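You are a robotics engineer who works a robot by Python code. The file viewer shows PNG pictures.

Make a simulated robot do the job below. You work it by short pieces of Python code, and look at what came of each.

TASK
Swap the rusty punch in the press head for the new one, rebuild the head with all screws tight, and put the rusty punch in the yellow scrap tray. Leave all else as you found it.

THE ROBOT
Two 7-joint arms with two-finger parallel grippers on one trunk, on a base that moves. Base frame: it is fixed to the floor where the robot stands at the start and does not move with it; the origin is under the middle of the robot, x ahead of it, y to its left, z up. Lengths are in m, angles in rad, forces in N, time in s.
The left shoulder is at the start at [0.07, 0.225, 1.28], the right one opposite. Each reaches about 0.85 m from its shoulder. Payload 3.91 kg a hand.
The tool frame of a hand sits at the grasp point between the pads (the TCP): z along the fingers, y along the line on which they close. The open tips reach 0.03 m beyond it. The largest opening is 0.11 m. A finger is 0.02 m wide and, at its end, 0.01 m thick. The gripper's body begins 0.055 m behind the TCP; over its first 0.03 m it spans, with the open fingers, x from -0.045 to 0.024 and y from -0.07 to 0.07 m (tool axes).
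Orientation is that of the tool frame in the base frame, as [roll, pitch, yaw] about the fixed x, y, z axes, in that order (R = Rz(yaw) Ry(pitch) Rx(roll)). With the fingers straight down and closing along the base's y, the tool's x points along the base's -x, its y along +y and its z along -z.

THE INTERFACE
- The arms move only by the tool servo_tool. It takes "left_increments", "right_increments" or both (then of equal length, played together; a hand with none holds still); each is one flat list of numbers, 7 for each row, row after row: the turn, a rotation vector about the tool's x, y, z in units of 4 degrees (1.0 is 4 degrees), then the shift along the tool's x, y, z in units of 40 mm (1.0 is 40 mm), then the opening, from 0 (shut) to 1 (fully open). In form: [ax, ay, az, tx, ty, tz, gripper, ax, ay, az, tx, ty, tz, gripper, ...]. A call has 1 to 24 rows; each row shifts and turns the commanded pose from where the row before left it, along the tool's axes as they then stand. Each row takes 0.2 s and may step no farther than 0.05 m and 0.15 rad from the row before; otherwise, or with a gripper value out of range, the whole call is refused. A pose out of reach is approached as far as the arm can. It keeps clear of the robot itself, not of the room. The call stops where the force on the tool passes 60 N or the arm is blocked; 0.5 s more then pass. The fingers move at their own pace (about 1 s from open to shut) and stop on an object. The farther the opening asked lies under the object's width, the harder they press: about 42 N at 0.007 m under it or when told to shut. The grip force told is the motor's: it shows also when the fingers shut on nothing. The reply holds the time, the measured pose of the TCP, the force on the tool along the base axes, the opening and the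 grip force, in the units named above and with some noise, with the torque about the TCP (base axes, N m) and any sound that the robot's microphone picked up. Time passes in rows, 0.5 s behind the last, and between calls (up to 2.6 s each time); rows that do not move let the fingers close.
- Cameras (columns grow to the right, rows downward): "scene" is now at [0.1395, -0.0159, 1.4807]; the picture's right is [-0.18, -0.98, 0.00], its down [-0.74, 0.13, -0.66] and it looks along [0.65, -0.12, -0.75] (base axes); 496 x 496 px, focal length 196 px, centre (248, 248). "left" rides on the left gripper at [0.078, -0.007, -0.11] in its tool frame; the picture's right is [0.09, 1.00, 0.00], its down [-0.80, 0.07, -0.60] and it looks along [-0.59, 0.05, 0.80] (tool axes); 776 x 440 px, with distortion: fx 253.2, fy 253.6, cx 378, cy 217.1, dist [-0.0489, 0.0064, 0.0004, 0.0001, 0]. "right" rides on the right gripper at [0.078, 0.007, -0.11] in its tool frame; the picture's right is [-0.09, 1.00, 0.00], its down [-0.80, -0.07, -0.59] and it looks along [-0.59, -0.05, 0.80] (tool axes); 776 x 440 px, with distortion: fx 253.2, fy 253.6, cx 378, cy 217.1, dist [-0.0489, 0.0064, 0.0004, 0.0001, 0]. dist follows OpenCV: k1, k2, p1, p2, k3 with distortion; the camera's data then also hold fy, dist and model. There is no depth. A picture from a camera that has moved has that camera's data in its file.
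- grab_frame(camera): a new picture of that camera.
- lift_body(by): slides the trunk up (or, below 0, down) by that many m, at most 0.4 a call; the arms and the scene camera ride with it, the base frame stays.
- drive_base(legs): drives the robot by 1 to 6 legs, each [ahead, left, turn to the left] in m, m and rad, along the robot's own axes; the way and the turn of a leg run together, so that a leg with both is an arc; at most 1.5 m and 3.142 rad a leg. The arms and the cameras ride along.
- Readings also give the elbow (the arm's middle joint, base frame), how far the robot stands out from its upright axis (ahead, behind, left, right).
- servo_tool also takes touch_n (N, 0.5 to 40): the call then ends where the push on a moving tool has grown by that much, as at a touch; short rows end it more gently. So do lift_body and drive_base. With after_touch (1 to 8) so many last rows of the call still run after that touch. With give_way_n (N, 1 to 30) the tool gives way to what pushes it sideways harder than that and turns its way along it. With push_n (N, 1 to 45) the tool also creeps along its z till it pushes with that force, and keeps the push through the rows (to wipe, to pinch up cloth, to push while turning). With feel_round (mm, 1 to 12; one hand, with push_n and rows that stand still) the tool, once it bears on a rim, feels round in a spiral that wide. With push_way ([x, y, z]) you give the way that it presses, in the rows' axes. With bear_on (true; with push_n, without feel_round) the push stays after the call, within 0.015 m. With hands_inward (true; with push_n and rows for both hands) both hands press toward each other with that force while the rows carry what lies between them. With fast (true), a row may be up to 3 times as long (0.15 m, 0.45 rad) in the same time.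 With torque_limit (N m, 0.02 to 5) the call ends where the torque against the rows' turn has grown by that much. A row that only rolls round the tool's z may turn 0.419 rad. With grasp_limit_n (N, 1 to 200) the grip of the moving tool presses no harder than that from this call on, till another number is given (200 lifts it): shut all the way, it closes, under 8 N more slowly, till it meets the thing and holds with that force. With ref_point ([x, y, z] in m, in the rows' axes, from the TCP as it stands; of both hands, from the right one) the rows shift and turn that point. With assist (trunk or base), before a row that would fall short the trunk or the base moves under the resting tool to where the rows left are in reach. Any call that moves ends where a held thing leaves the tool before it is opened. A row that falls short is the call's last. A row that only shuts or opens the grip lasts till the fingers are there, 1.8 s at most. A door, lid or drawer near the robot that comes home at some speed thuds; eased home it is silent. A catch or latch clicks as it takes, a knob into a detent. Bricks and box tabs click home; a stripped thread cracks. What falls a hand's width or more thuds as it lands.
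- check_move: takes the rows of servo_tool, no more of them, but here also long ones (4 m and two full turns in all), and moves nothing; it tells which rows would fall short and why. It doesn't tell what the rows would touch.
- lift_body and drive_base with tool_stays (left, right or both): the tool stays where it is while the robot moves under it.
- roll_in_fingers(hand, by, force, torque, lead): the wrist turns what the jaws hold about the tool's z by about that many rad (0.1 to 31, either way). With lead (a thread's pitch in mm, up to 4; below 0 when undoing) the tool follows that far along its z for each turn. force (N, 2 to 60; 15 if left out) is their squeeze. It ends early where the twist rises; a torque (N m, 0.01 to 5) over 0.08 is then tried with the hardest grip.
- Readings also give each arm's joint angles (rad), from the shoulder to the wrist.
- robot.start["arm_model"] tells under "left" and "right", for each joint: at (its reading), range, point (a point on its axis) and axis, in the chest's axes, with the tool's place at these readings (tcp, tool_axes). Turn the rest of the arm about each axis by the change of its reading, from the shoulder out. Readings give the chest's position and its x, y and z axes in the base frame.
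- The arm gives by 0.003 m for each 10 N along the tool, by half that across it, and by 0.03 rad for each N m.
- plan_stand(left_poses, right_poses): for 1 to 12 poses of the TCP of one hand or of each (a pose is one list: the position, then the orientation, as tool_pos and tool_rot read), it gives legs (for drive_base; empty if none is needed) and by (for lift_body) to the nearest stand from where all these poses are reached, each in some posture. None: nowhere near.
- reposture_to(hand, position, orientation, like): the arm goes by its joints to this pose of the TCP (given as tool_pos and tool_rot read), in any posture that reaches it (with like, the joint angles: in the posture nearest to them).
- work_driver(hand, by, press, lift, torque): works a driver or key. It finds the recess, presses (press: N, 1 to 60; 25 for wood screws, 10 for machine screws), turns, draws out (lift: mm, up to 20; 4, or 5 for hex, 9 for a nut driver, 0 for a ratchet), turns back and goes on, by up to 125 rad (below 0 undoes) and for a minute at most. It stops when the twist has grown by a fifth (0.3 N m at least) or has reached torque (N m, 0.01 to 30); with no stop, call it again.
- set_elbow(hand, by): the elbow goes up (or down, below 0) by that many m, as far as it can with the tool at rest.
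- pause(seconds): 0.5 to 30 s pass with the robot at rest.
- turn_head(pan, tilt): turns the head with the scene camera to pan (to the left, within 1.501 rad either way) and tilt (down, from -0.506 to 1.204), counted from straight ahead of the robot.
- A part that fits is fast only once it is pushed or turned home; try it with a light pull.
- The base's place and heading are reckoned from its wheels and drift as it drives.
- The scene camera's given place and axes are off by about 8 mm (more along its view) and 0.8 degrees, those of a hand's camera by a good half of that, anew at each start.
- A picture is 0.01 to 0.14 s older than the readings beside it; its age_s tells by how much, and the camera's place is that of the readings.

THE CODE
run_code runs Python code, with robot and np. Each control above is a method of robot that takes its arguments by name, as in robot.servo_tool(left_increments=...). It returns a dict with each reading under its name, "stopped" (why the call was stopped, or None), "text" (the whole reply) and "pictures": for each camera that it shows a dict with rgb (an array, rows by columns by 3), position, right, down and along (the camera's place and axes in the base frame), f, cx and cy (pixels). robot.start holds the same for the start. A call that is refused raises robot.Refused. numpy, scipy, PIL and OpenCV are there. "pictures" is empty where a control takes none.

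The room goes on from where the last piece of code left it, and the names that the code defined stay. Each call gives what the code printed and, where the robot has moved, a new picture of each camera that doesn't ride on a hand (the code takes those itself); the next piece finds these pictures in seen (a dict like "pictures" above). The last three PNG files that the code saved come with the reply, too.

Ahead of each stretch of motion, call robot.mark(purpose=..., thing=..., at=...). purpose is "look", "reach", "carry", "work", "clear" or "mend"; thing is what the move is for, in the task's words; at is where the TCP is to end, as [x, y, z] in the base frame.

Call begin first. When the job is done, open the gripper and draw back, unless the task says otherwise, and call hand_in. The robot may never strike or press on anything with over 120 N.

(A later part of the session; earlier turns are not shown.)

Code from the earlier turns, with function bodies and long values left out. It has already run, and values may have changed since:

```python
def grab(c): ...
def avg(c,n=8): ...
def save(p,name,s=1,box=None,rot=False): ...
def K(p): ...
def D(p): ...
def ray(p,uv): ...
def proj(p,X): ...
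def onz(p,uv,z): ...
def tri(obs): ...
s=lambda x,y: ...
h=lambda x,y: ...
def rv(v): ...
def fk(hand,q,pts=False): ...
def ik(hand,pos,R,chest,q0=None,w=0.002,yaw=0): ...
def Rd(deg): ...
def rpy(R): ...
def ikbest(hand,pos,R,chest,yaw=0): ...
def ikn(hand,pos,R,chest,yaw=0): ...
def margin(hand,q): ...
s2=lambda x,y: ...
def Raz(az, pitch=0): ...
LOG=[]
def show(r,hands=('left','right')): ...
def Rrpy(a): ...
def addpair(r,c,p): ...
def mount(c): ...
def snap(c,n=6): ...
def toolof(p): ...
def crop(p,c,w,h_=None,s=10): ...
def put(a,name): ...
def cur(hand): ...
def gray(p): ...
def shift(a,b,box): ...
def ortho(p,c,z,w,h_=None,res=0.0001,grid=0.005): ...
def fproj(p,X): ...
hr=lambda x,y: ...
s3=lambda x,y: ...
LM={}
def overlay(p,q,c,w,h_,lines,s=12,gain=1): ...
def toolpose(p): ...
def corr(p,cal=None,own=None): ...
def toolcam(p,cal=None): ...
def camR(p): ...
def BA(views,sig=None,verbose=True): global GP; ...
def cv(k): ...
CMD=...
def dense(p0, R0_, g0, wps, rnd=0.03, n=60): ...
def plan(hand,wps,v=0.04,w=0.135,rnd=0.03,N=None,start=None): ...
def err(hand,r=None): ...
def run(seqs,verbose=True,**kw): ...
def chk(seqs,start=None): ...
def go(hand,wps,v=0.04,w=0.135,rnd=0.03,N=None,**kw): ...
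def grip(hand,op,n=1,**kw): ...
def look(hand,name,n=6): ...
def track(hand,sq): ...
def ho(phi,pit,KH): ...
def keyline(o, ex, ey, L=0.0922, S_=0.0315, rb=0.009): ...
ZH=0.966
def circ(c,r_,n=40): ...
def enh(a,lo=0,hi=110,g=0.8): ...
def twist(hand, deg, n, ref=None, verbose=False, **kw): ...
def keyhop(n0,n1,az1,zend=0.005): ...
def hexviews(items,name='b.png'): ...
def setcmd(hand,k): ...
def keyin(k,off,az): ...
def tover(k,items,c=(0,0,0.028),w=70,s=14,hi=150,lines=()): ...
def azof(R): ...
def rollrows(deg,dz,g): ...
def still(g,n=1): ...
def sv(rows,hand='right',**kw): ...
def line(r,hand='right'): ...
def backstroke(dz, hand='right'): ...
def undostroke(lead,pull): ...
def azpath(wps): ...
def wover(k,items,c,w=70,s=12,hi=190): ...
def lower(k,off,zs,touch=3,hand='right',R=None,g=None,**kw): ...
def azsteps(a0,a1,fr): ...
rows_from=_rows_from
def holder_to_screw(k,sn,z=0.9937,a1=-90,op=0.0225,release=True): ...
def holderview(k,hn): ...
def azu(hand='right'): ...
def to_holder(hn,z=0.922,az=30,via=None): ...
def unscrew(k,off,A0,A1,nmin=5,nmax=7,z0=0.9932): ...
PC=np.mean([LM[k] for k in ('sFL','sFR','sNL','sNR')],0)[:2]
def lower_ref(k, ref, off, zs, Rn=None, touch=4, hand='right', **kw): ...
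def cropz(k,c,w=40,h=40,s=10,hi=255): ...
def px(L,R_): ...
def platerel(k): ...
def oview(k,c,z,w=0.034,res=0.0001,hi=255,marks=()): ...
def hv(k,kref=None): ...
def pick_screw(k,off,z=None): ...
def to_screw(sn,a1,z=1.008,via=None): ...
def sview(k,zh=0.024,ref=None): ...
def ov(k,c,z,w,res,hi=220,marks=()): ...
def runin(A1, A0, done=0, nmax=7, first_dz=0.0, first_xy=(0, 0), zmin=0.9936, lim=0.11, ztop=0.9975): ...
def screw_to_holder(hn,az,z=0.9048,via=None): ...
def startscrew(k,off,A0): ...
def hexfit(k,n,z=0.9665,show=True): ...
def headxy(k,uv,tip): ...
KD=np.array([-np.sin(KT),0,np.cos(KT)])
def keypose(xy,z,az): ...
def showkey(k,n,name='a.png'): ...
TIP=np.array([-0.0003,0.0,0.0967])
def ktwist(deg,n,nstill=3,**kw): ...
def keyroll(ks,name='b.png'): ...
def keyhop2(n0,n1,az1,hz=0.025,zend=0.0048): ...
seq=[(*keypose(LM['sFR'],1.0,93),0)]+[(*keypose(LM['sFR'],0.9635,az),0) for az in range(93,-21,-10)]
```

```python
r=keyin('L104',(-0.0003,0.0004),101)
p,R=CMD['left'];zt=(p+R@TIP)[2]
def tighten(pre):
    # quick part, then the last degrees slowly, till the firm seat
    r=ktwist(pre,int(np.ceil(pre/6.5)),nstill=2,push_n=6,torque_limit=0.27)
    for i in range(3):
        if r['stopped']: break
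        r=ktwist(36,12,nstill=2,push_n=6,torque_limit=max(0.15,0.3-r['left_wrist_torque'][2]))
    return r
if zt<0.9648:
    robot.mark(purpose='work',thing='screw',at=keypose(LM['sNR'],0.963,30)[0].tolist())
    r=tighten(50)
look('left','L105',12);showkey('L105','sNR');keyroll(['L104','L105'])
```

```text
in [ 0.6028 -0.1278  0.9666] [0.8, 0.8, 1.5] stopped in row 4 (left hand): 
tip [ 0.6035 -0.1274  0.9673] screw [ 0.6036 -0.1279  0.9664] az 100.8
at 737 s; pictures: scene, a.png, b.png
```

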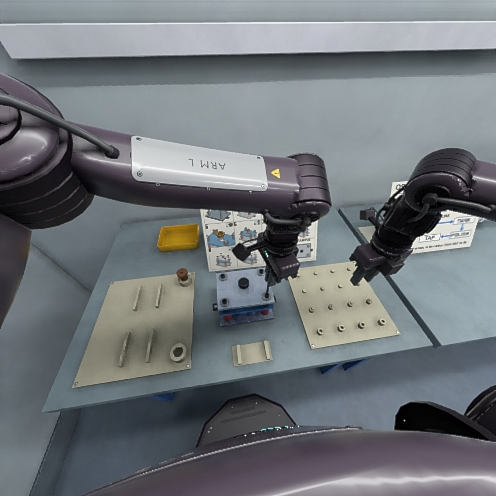

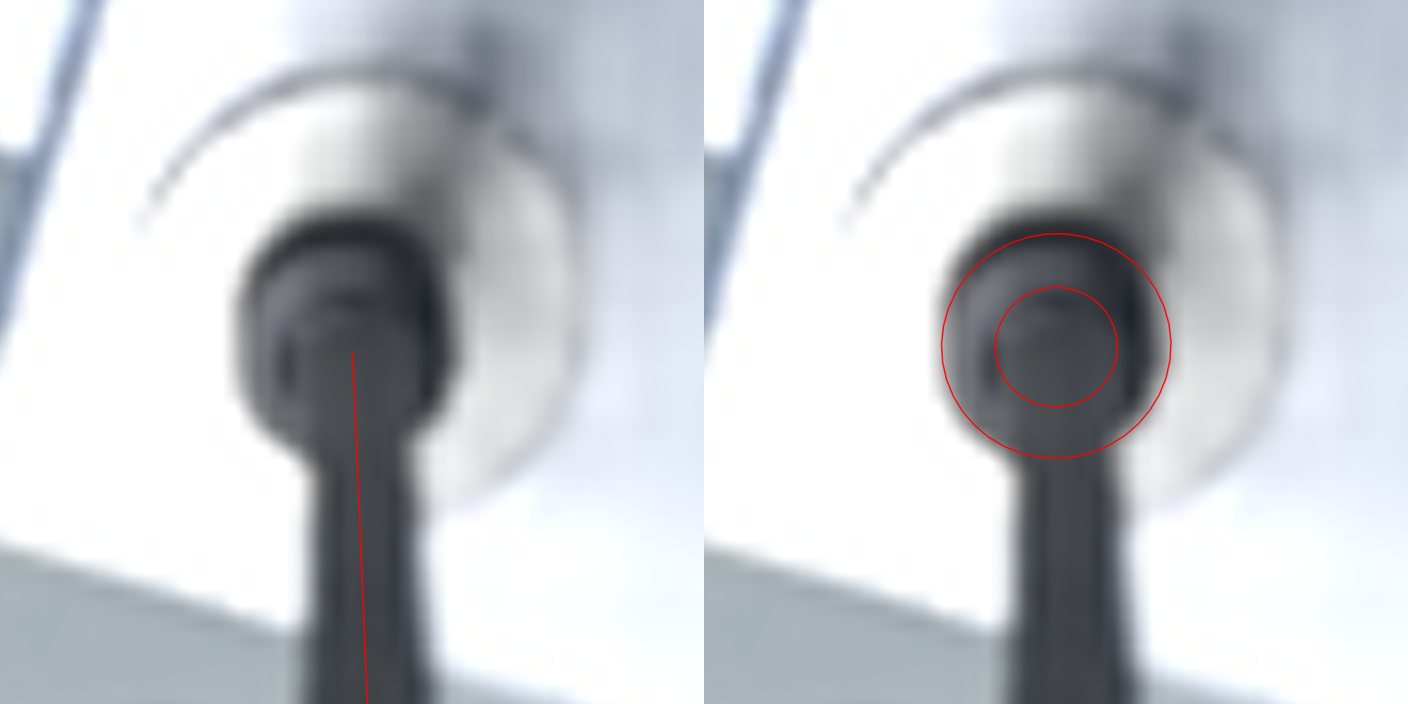

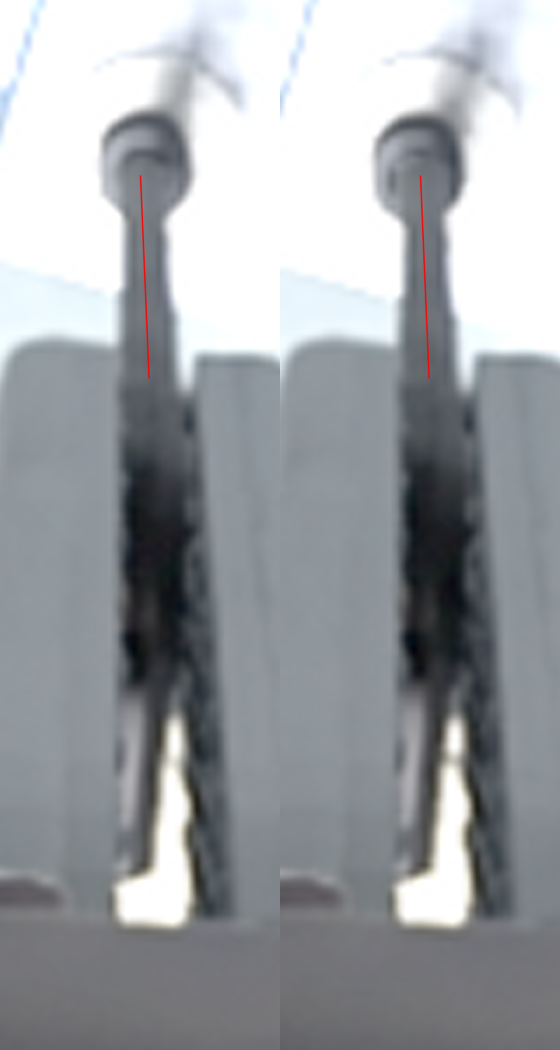

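```python
def kwiggle(off,degs,push=6):
    rows=[0,0,0,off[0]/0.04,off[1]/0.04,0,0]+still(0)
    for d in degs: rows+=[*map(float,KD*d/4),0,0,0,0]
    rows+=still(0,2)
    r=robot.servo_tool(left_increments=rows,ref_point=[float(x) for x in TIP],push_n=push);LOG.append(r)
    CMD['left']=cur('left');p,R=CMD['left']
    print('t',r['time_s'],'az %.1f'%azof(R),'tip',np.round(p+R@TIP,4),'F',r['left_force'],'T',r['left_wrist_torque'],(r['stopped'] or '')[:70]);return (p+R@TIP)[2]
robot.mark(purpose='work',thing='screw',at=keypose(LM['sNR'],0.963,101)[0].tolist())
zt=kwiggle((0.0006,-0.0004),[-4,-4,-4])
look('left','L106',12);showkey('L106','sNR')
```

```text
t 738.3 az 112.9 tip [ 0.6041 -0.1279  0.9635] F [-0.1, -1.0, 2.1] T [-0.09, -0.03, 0.02] 
tip [ 0.6037 -0.1279  0.9631] screw [ 0.6036 -0.1279  0.9664] az 112.9
at 738 s; pictures: scene, a.png
```

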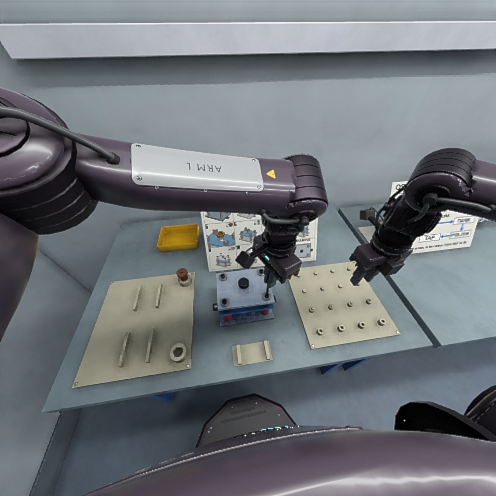

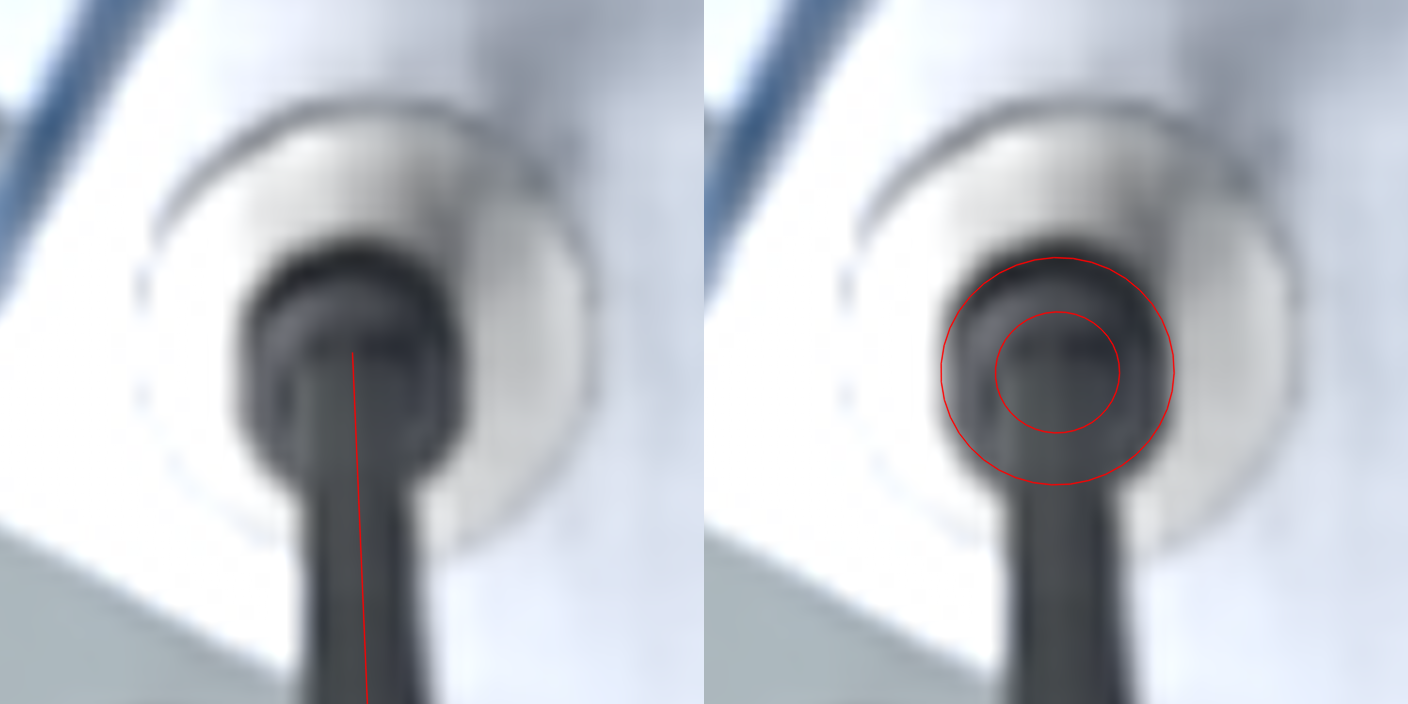

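```python
robot.mark(purpose='work',thing='screw',at=keypose(LM['sNR'],0.963,35)[0].tolist())
r=tighten(55)
look('left','L107',12);showkey('L107','sNR');keyroll(['L106','L107'])
```

```text
t 743.1 az 58.8 tip [ 0.6037 -0.1275  0.9619] F [1.7, -2.3, 6.7] T [-0.02, 0.06, 0.22] op 0.0055  []
t 748.5 az 23.0 tip [ 0.6035 -0.1275  0.963 ] F [0.9, -2.4, 6.4] T [0.05, 0.08, 0.29] op 0.0055  []
t 754.7 az -13.3 tip [ 0.6042 -0.1271  0.9629] F [0.7, -1.9, 5.4] T [0.1, -0.06, 0.37] op 0.0056  []
t 755.6 az -14.8 tip [ 0.604  -0.1266  0.9628] F [-0.1, -1.4, -0.2] T [0.09, 0.02, 0.31] op 0.0057 stopped in row 3 (left hand): the torque grew by the amount asked; the []
tip [ 0.6039 -0.1275  0.9632] screw [ 0.6036 -0.1279  0.9664] az -14.8
at 756 s; pictures: scene, a.png, b.png
```

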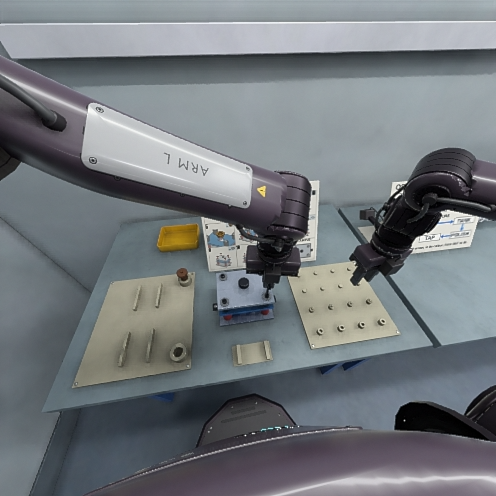

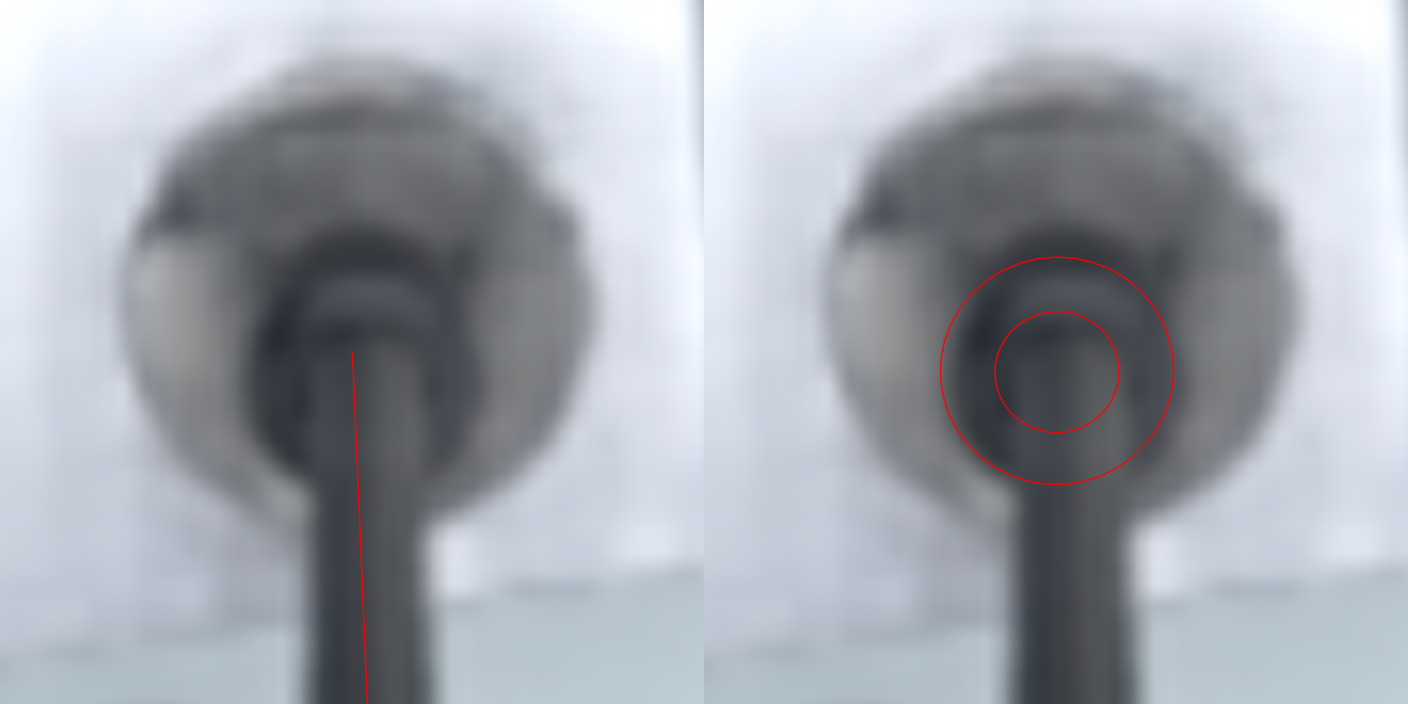

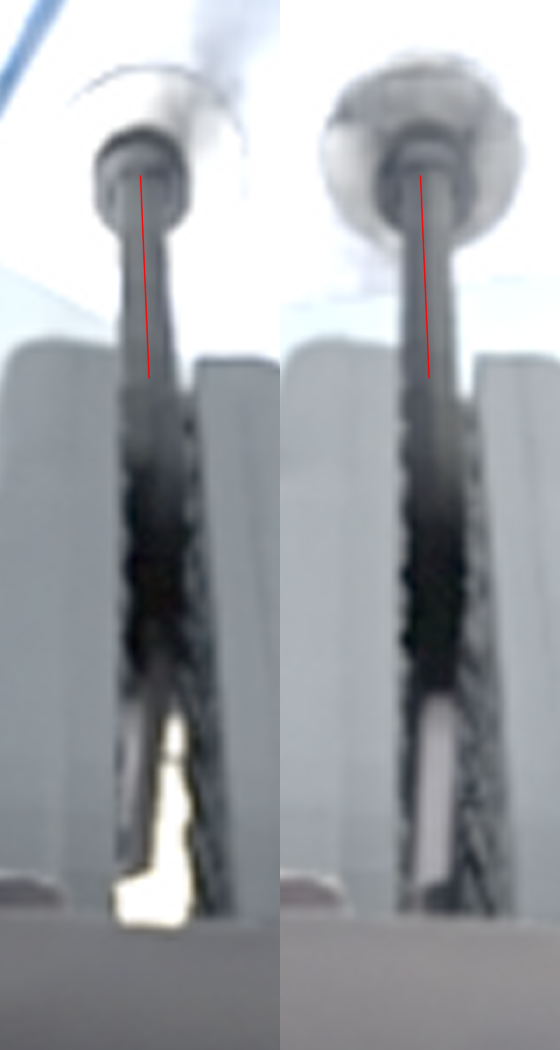

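```python
for r in LOG[-4:]: print([l for l in r['text'].split('\n') if not any(l.startswith(x) for x in ('right','chest','head','robot','stands','trunk','left_joint','left_elbow','left_tool'))])
g=robot.grab_frame(camera='left');print({k:v for k,v in g.items() if k!='pictures'})
print([ (r['time_s'],l) for r in LOG for l in r['text'].split('\n') if any(w in l.lower() for w in('sound','heard','microph','click','thud','crack'))])
Ts=np.array([r['right_wrist_torque'] for r in LOG if r['time_s']>715]);print(Ts.mean(0),Ts.std(0))
```

```text
['time_s: 743.1', 'left_force: [1.7, -2.3, 6.7]', 'left_mean force: [0.79, -2.3, 5.41]', 'left_wrist_torque: [-0.02, 0.06, 0.22]', 'left_opening: 0.0055', 'left_gripper_force: 41.7', "left joints allow a turn about the tool's z of: [1.047, -1.92]"]
['time_s: 748.5', 'left_force: [0.9, -2.4, 6.4]', 'left_mean force: [0.7, -2.56, 5.89]', 'left_wrist_torque: [0.05, 0.08, 0.29]', 'left_opening: 0.0055', 'left_gripper_force: 41.7', "left joints allow a turn about the tool's z of: [0.698, -2.443]"]
['time_s: 754.7', 'left_force: [0.7, -1.9, 5.4]', 'left_mean force: [0.28, -2.46, 5.43]', 'left_wrist_torque: [0.1, -0.06, 0.37]', 'left_opening: 0.0056', 'left_gripper_force: 41.7', "left joints allow a turn about the tool's z of: [0.524, -3.142]"]
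['time_s: 755.6', 'left_force: [-0.1, -1.4, -0.2]', 'left_wrist_torque: [0.09, 0.02, 0.31]', 'left_opening: 0.0057', 'left_gripper_force: 41.9', "left joints allow a turn about the tool's z of: [0.524, -3.142]", 'stopped in row 3 (left hand): the torque grew by the amount asked; the commanded pose is now the measured one']
{'stopped': None, 'text': 'taken', 'taken': ''}
[]
[0.0018 0.0035 0.    ] [0.015  0.0191 0.0222]
at 756 s; pictures: none, as the robot has not moved
```

```python
setcmd('left','L107')
def hopseq(n0,n1,az1,hz=0.025,zend=0.0048,back=4):
    p0,R0_=CMD['left'];az0=azof(R0_);tip=p0+R0_@TIP
    pl,Rl=keypose(LM[n1],ZH+zend,az1)
    A=lambda f:az0+back+(az1-az0-back)*f
    sq=[(*keypose(tip[:2],tip[2]+0.0005,az0+back-1),0),(*keypose(tip[:2],tip[2]+0.004,az0+back),0)]
    sq+=plan('left',[keypose(tip[:2],ZH+0.018,A(0.05)),keypose((LM[n0]+LM[n1])/2,ZH+hz,A(0.5)),keypose(LM[n1],ZH+0.02,A(0.93)),(pl,Rl)],rnd=[0.006,0.03,0.008],start=sq[-1][:2])
    return sq
for a1 in (158,98):
    sq=hopseq('sNR','sFR',a1);ii=np.round(np.linspace(0,len(sq)-1,11)).astype(int)
    seq=[sq[i] for i in ii]+[(*keypose(LM['sFR'],0.9635,az),0) for az in np.linspace(a1,a1-132,12)]
    print(a1,len(sq),robot.check_move(left_increments=rows_from(*CMD['left'],seq))['text'][:400])
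```

```text
158 26 every row is in reach
98 19 every row is in reach
at 756 s; pictures: scene
```

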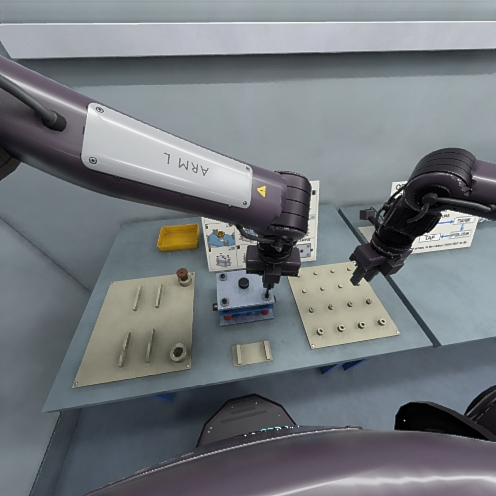

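```python
sq=hopseq('sNR','sFR',100,back=5)
robot.mark(purpose='carry',thing='hex key to the next screw',at=sq[-1][0].tolist())
r=run({'left':sq})
look('left','L108',12);showkey('L108','sFR');keyroll(['L104','L107','L108'])
```

```text
t 759.9 stopped: None | left joints allow a turn about the tool's z of: [0.0, -1.571]
  left p [0.6891, -0.1354, 1.0668] rpy [-3.139, -0.046, 1.737] F [0.2, -0.2, 0.5] T [-0.01, -0.01, 0.0] op 0.0056 g 41.9 q [ 1.95 -0.34 -1.98  1.01 -1.35  0.58  1.49]
   err mm/mrad [ 0.5  1.3 -0.6] [-10.3   0.9  -8.2]
tip [ 0.6881 -0.131   0.9703] screw [ 0.6877 -0.1316  0.9657] az 99.6
at 760 s; pictures: scene, a.png, b.png
```

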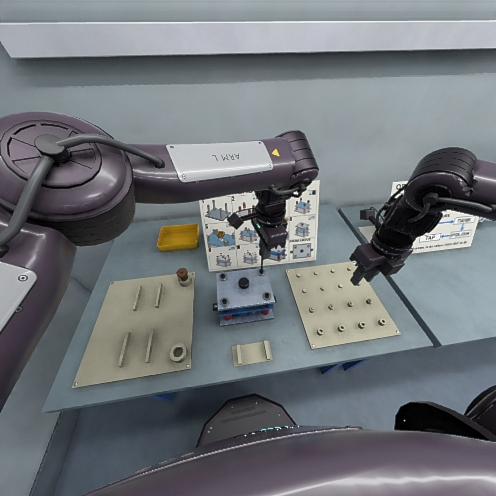

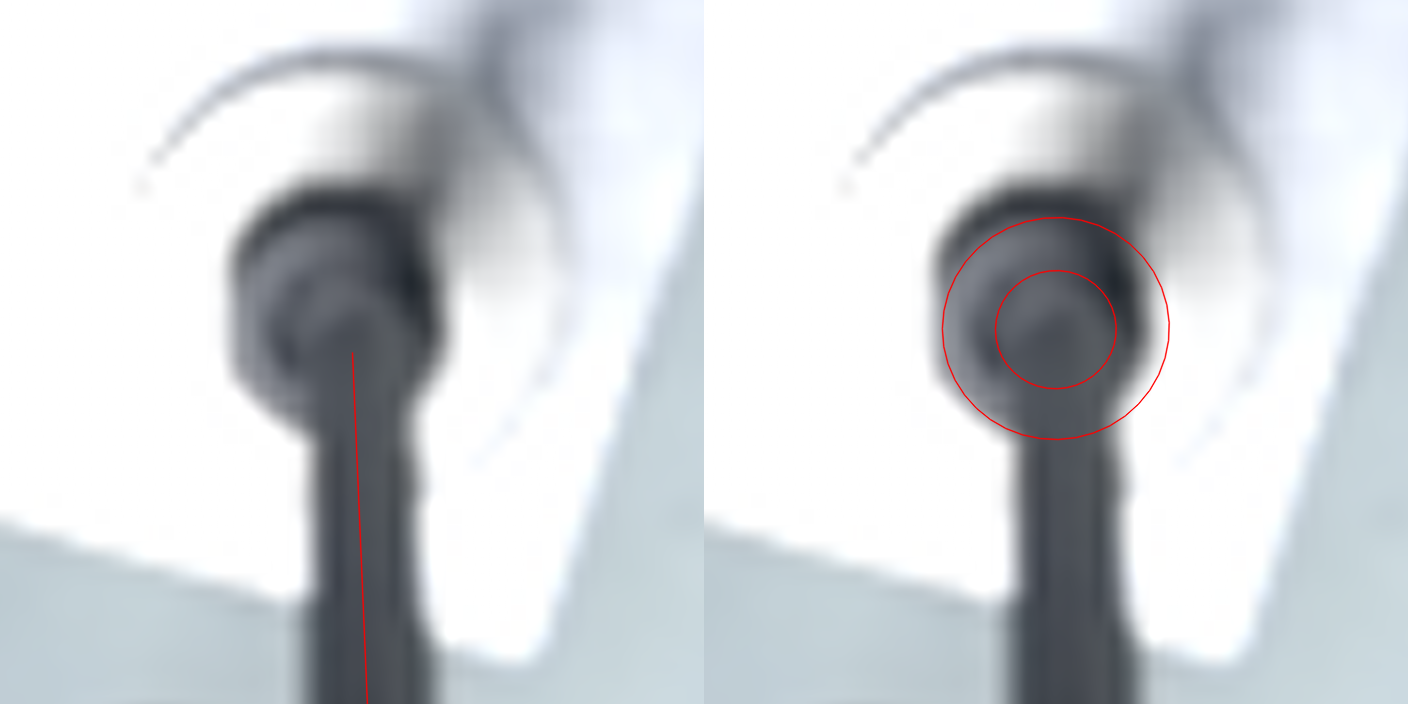

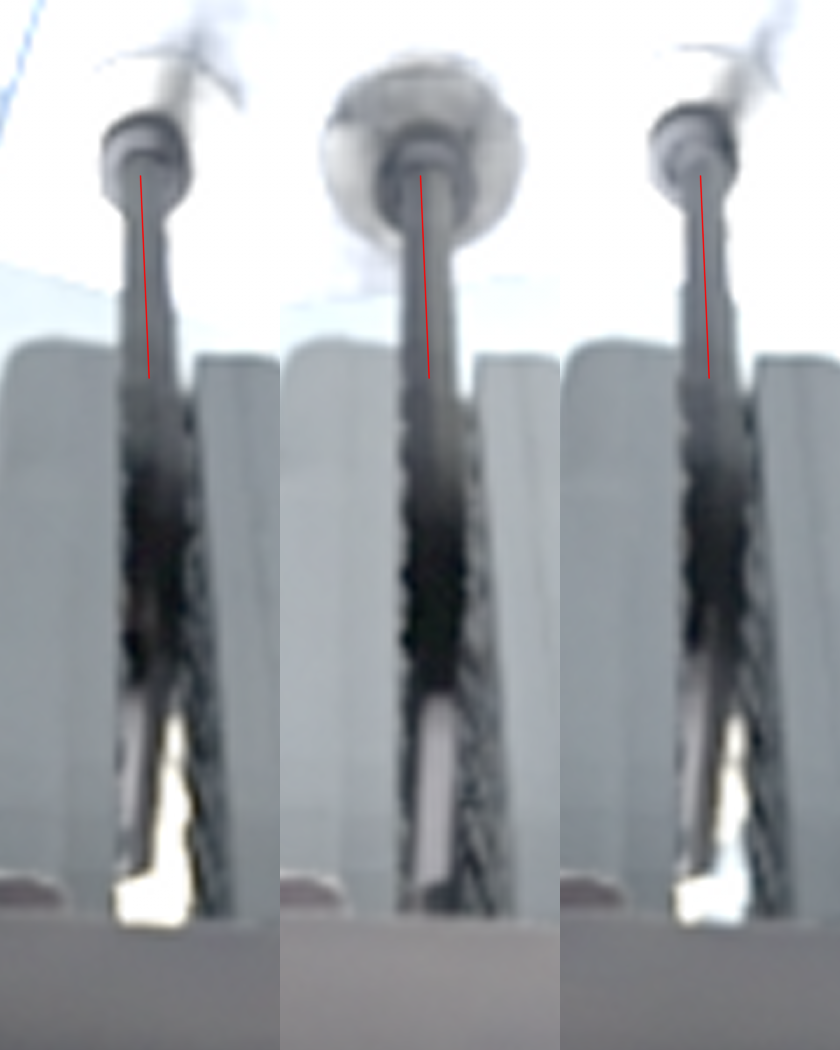

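```python
r=keyin('L108',(0.0008,-0.0009),100)
look('left','L109',12);showkey('L109','sFR')
```

```text
in [ 0.6882 -0.1319  0.9627] [0.1, -0.8, -0.2] stopped in row 9 (left hand): 
tip [ 0.6874 -0.1317  0.9632] screw [ 0.6877 -0.1316  0.9657] az 100.1
at 762 s; pictures: scene, a.png
```

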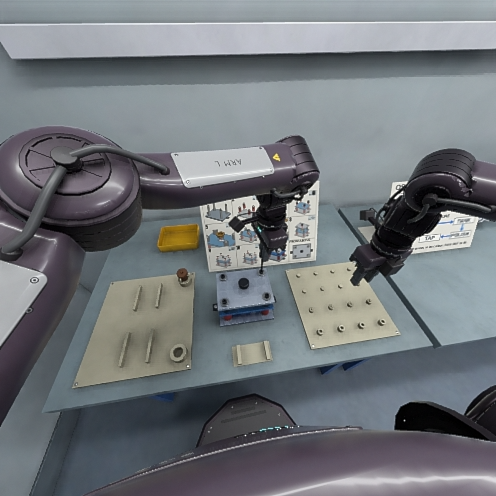

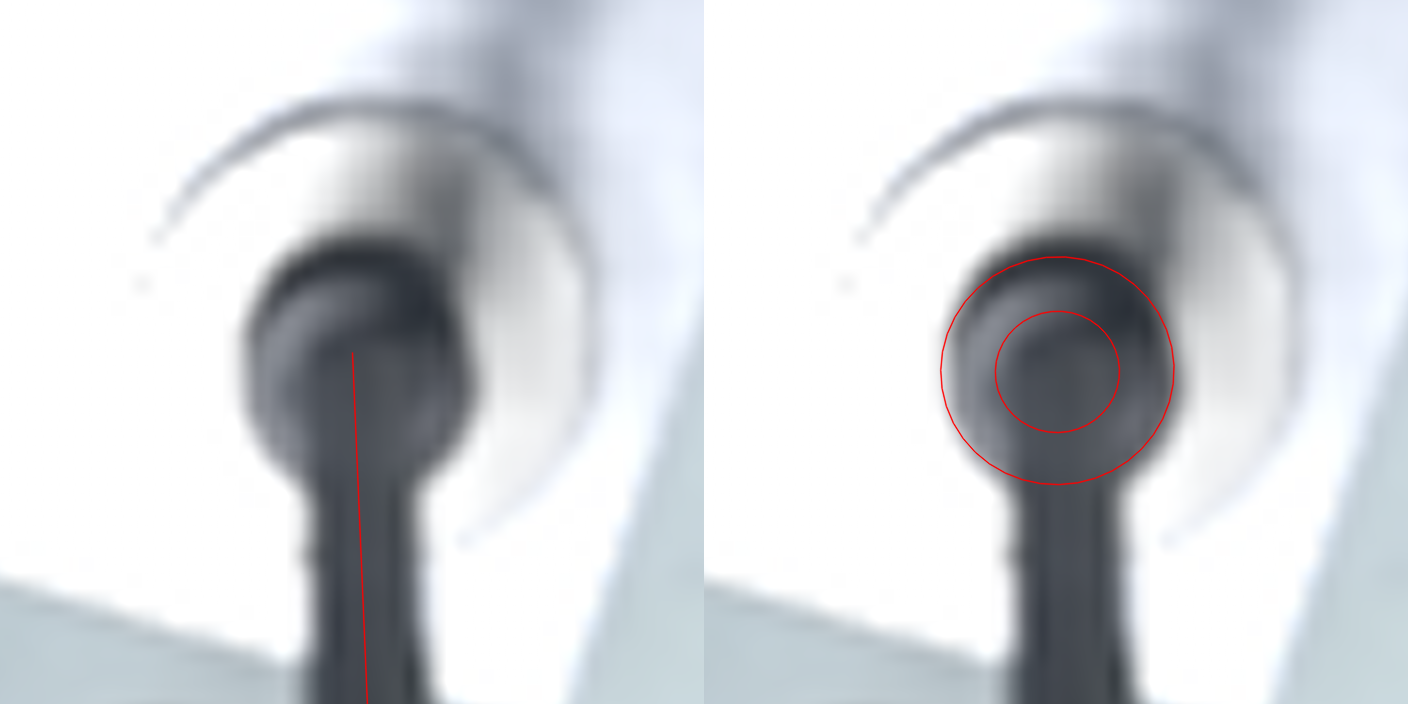

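```python
robot.mark(purpose='work',thing='screw',at=keypose(LM['sFR'],0.963,10)[0].tolist())
for d in (45,25,20,20):
    r=ktwist(d,int(np.ceil(d/6.5)),nstill=2,push_n=6,torque_limit=0.33 if d>40 else 0.25)
    if r['stopped'] or r['left_wrist_torque'][2]>=0.275: break
look('left','L110',12);showkey('L110','sFR');keyroll(['L109','L110']);print(r['text'][-300:])
```

```text
t 764.8 az 55.2 tip [ 0.6868 -0.13    0.9626] F [2.3, 0.9, 5.9] T [0.1, -0.02, 0.11] op 0.005  []
t 766.6 az 30.6 tip [ 0.6873 -0.1307  0.9628] F [-0.1, 2.1, 6.6] T [0.11, -0.01, 0.21] op 0.0055  []
t 768.4 az 10.6 tip [ 0.6877 -0.1311  0.9628] F [2.0, 2.0, 5.8] T [-0.02, 0.09, 0.2] op 0.0055  []
t 770.6 az -9.5 tip [ 0.6875 -0.1297  0.9622] F [1.2, 1.0, 6.3] T [0.07, 0.1, 0.25] op 0.0055  []
tip [ 0.6884 -0.1303  0.9621] screw [ 0.6877 -0.1316  0.9657] az -9.4
.175, -3.316]
trunk travel left (down, up): [-0.776, 0.164]
robot x, y, heading: [0.1985, -0.0097, 0.0]
stands out: [0.576, 0.265, 0.291, 0.591]
chest position: [0.2023, -0.0112, 1.2811]
chest axes: [[1.0, -0.0006, -0.0033], [0.0006, 1.0, 0.002], [0.0033, -0.002, 1.0]]
head pan, tilt: [-0.18, 0.845]
at 771 s; pictures: scene, a.png, b.png
```

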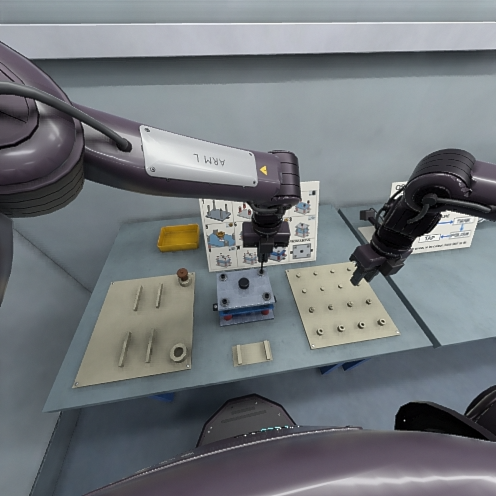

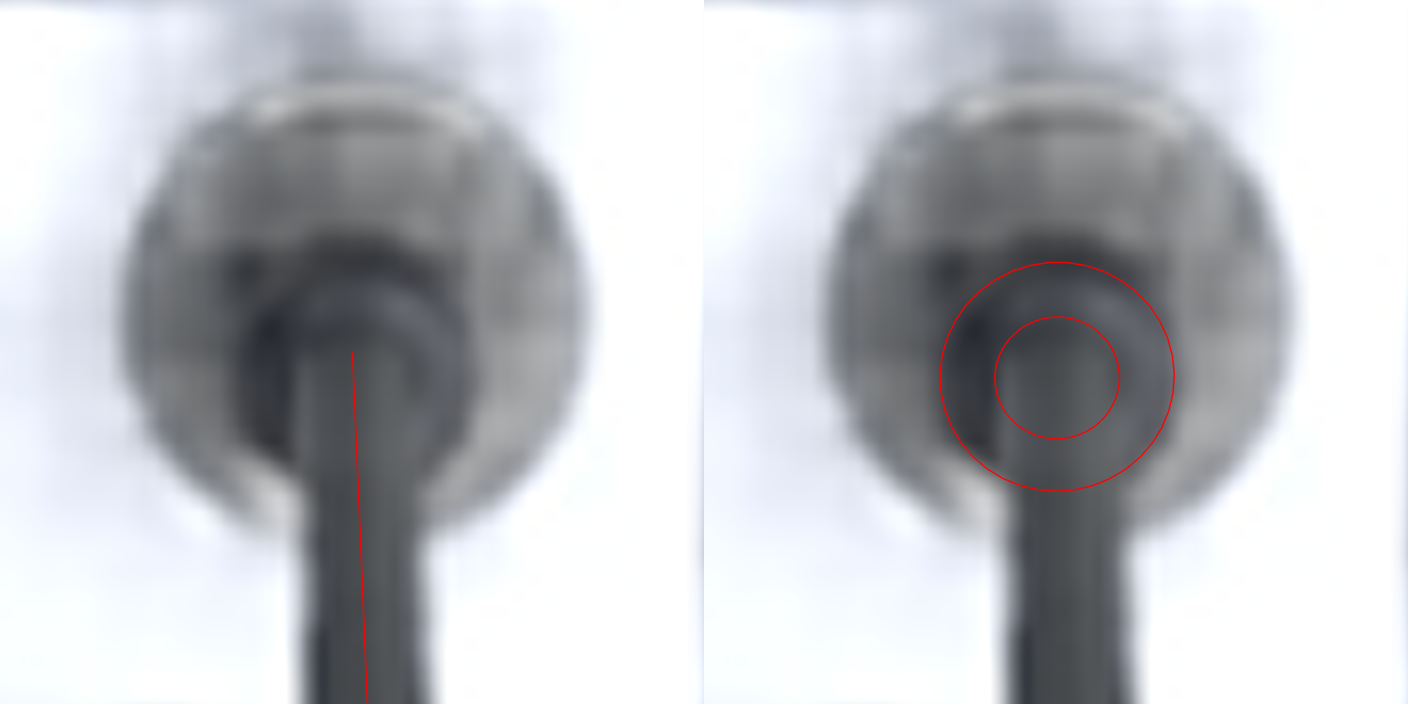

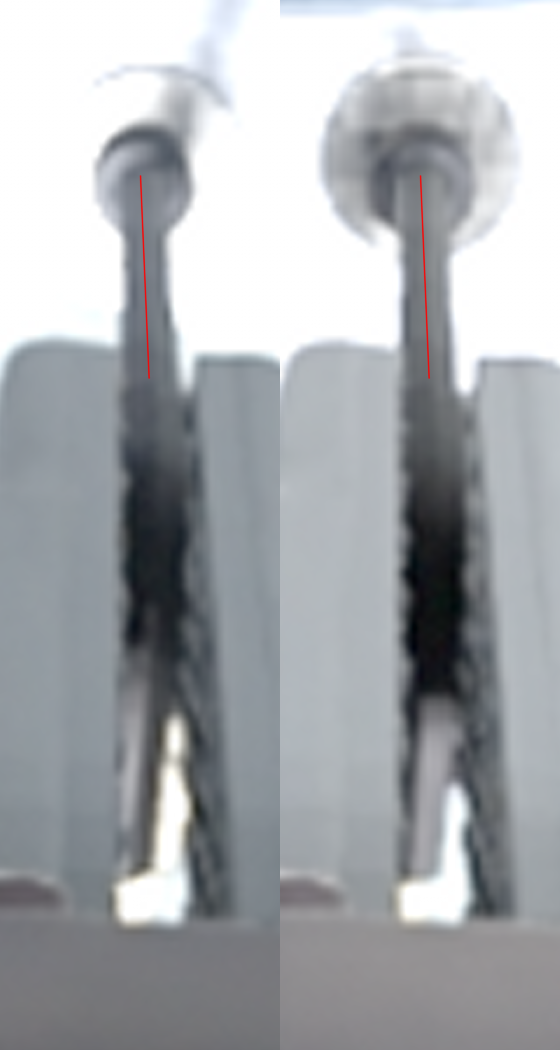

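```python
setcmd('left','L110')
seq=[(*keypose(LM['sFR'],0.9625,az),0) for az in (-15,-20,-25,-30)]
t_=robot.check_move(left_increments=rows_from(*CMD['left'],seq))['text'];print(t_[:300])
if t_=='every row is in reach':
    r=ktwist(20,4,nstill=2,push_n=6,torque_limit=0.25)
look('left','L111',6);setcmd('left','L111')
sq=hopseq('sFR','sFL',73,back=5)
if chk({'left':sq}):
    robot.mark(purpose='carry',thing='hex key to the next screw',at=sq[-1][0].tolist())
    r=run({'left':sq})
    look('left','L112',12);showkey('L112','sFL');put(np.hstack([hexfit('L112','sFL'),hexfit('L112','sNL')]),'b.png')
```

```text
every row is in reach
t 771.6 az -13.4 tip [ 0.6874 -0.1293  0.9621] F [0.9, 0.0, -0.6] T [0.08, 0.02, 0.31] op 0.0056 stopped in row 3 (left hand): the torque grew by the amount asked; the []
15 rows: every row is in reach
t 775.1 stopped: None | left joints allow a turn about the tool's z of: [4.538, -1.92]
  left p [0.6917, -0.0163, 1.0672] rpy [-3.142, -0.054, 1.268] F [-0.2, -0.8, 0.0] T [-0.01, -0.01, 0.04] op 0.0055 g 42.1 q [ 2.06  0.06 -2.05  1.5  -1.21  0.49  1.11]
   err mm/mrad [ 0.4 -0.2 -0.2] [-2.   0.2 -6.1]
tip [ 0.6931 -0.0112  0.9704] screw [ 0.6928 -0.0112  0.9665] az 72.7
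L112 sFL phi 1 best 6 ap 3.3 contrast 0.099
L112 sNL phi 52 best 45 ap 3.3 contrast 0.029
at 775 s; pictures: scene, a.png, b.png
```

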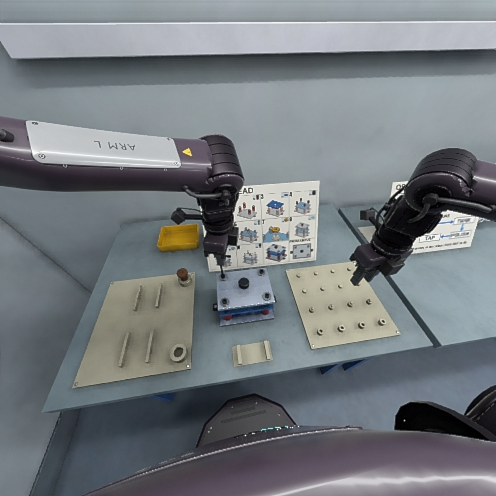

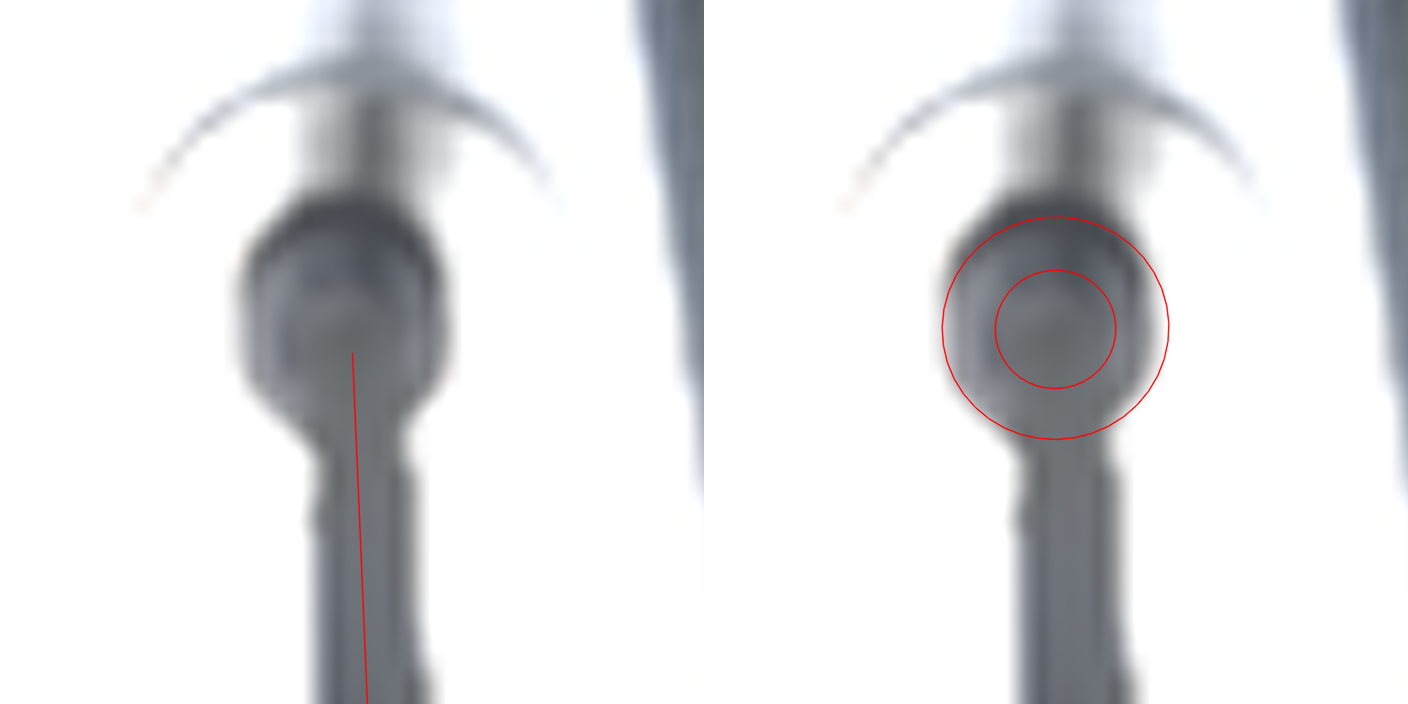

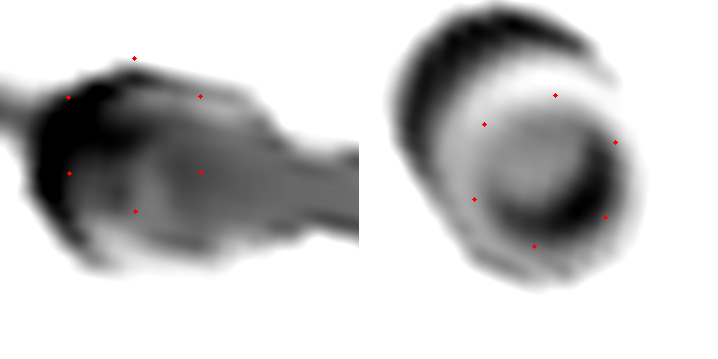

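```python
r=keyin('L112',(0.0003,-0.0007),73)
p,R=CMD['left'];zt=(p+R@TIP)[2]
if zt<0.9648:
    robot.mark(purpose='work',thing='screw',at=keypose(LM['sFL'],0.963,20)[0].tolist())
    r=ktwist(35,8,nstill=2,push_n=6,torque_limit=0.36)
look('left','L113',12);showkey('L113','sFL')
```

```text
in [ 0.6927 -0.0115  0.9622] [-1.5, 0.7, 0.3] stopped in row 9 (left hand): 
t 779.2 az 59.0 tip [ 0.6924 -0.0109  0.9632] F [-1.1, 0.3, -0.8] T [0.0, 0.03, 0.06] op 0.0054 stopped in row 4 (left hand): the torque grew by the amount asked; the []
tip [ 0.6921 -0.0117  0.9634] screw [ 0.6928 -0.0112  0.9665] az 59.0
at 779 s; pictures: scene, a.png
```

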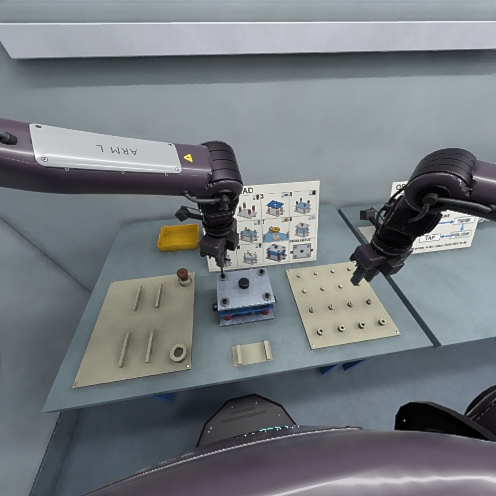

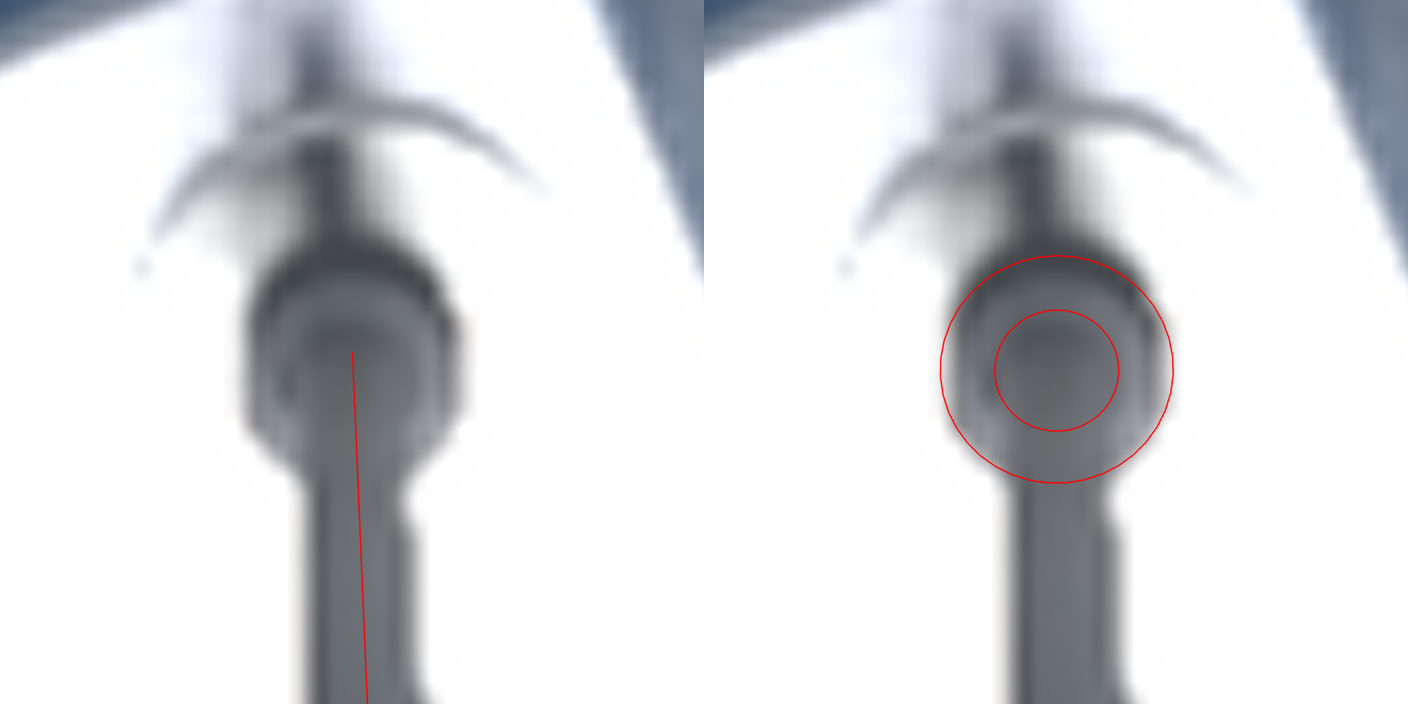

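```python
for i in range(6):
    r=ktwist(1.5,1,nstill=2,push_n=6)
    if r['stopped'] or r['left_wrist_torque'][2]>=0.29: break
```

```text
t 780.0 az 58.1 tip [ 0.693  -0.0115  0.9624] F [-1.2, 0.1, 5.7] T [0.06, 0.08, 0.22] op 0.0054  []
t 780.8 az 56.7 tip [ 0.6929 -0.0116  0.9627] F [-2.1, -1.1, 5.8] T [0.05, 0.1, 0.27] op 0.0054  []
t 781.6 az 55.0 tip [ 0.6928 -0.0116  0.9627] F [-0.3, -1.2, 6.3] T [0.06, 0.12, 0.31] op 0.0054  []
at 782 s; pictures: scene
```

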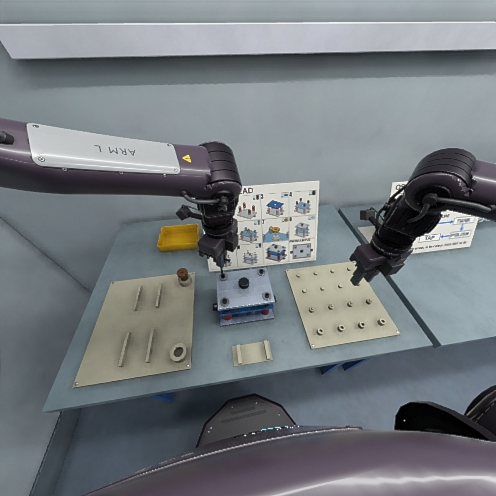

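```python
for i in range(4):
    r=ktwist(2,1,nstill=2,push_n=6)
    if r['stopped'] or r['left_wrist_torque'][2]>=0.36: break
look('left','L114',12);showkey('L114','sFL');keyroll(['L112','L113','L114'])
```

```text
t 782.4 az 52.9 tip [ 0.6919 -0.0119  0.9628] F [-0.7, -1.0, 4.9] T [0.07, 0.21, 0.32] op 0.0054  []
t 783.3 az 51.0 tip [ 0.6926 -0.0119  0.9637] F [-2.1, -0.4, 5.8] T [0.07, 0.17, 0.33] op 0.0054  []
t 784.4 az 49.0 tip [ 0.6924 -0.012   0.9637] F [-1.8, 0.5, 4.9] T [0.01, 0.11, 0.22] op 0.0055  []
t 785.2 az 47.2 tip [ 0.6922 -0.0117  0.9637] F [-2.2, 0.1, 7.6] T [0.03, 0.09, 0.31] op 0.0055  []
tip [ 0.692  -0.0113  0.9631] screw [ 0.6928 -0.0112  0.9665] az 47.1
at 785 s; pictures: scene, a.png, b.png
```

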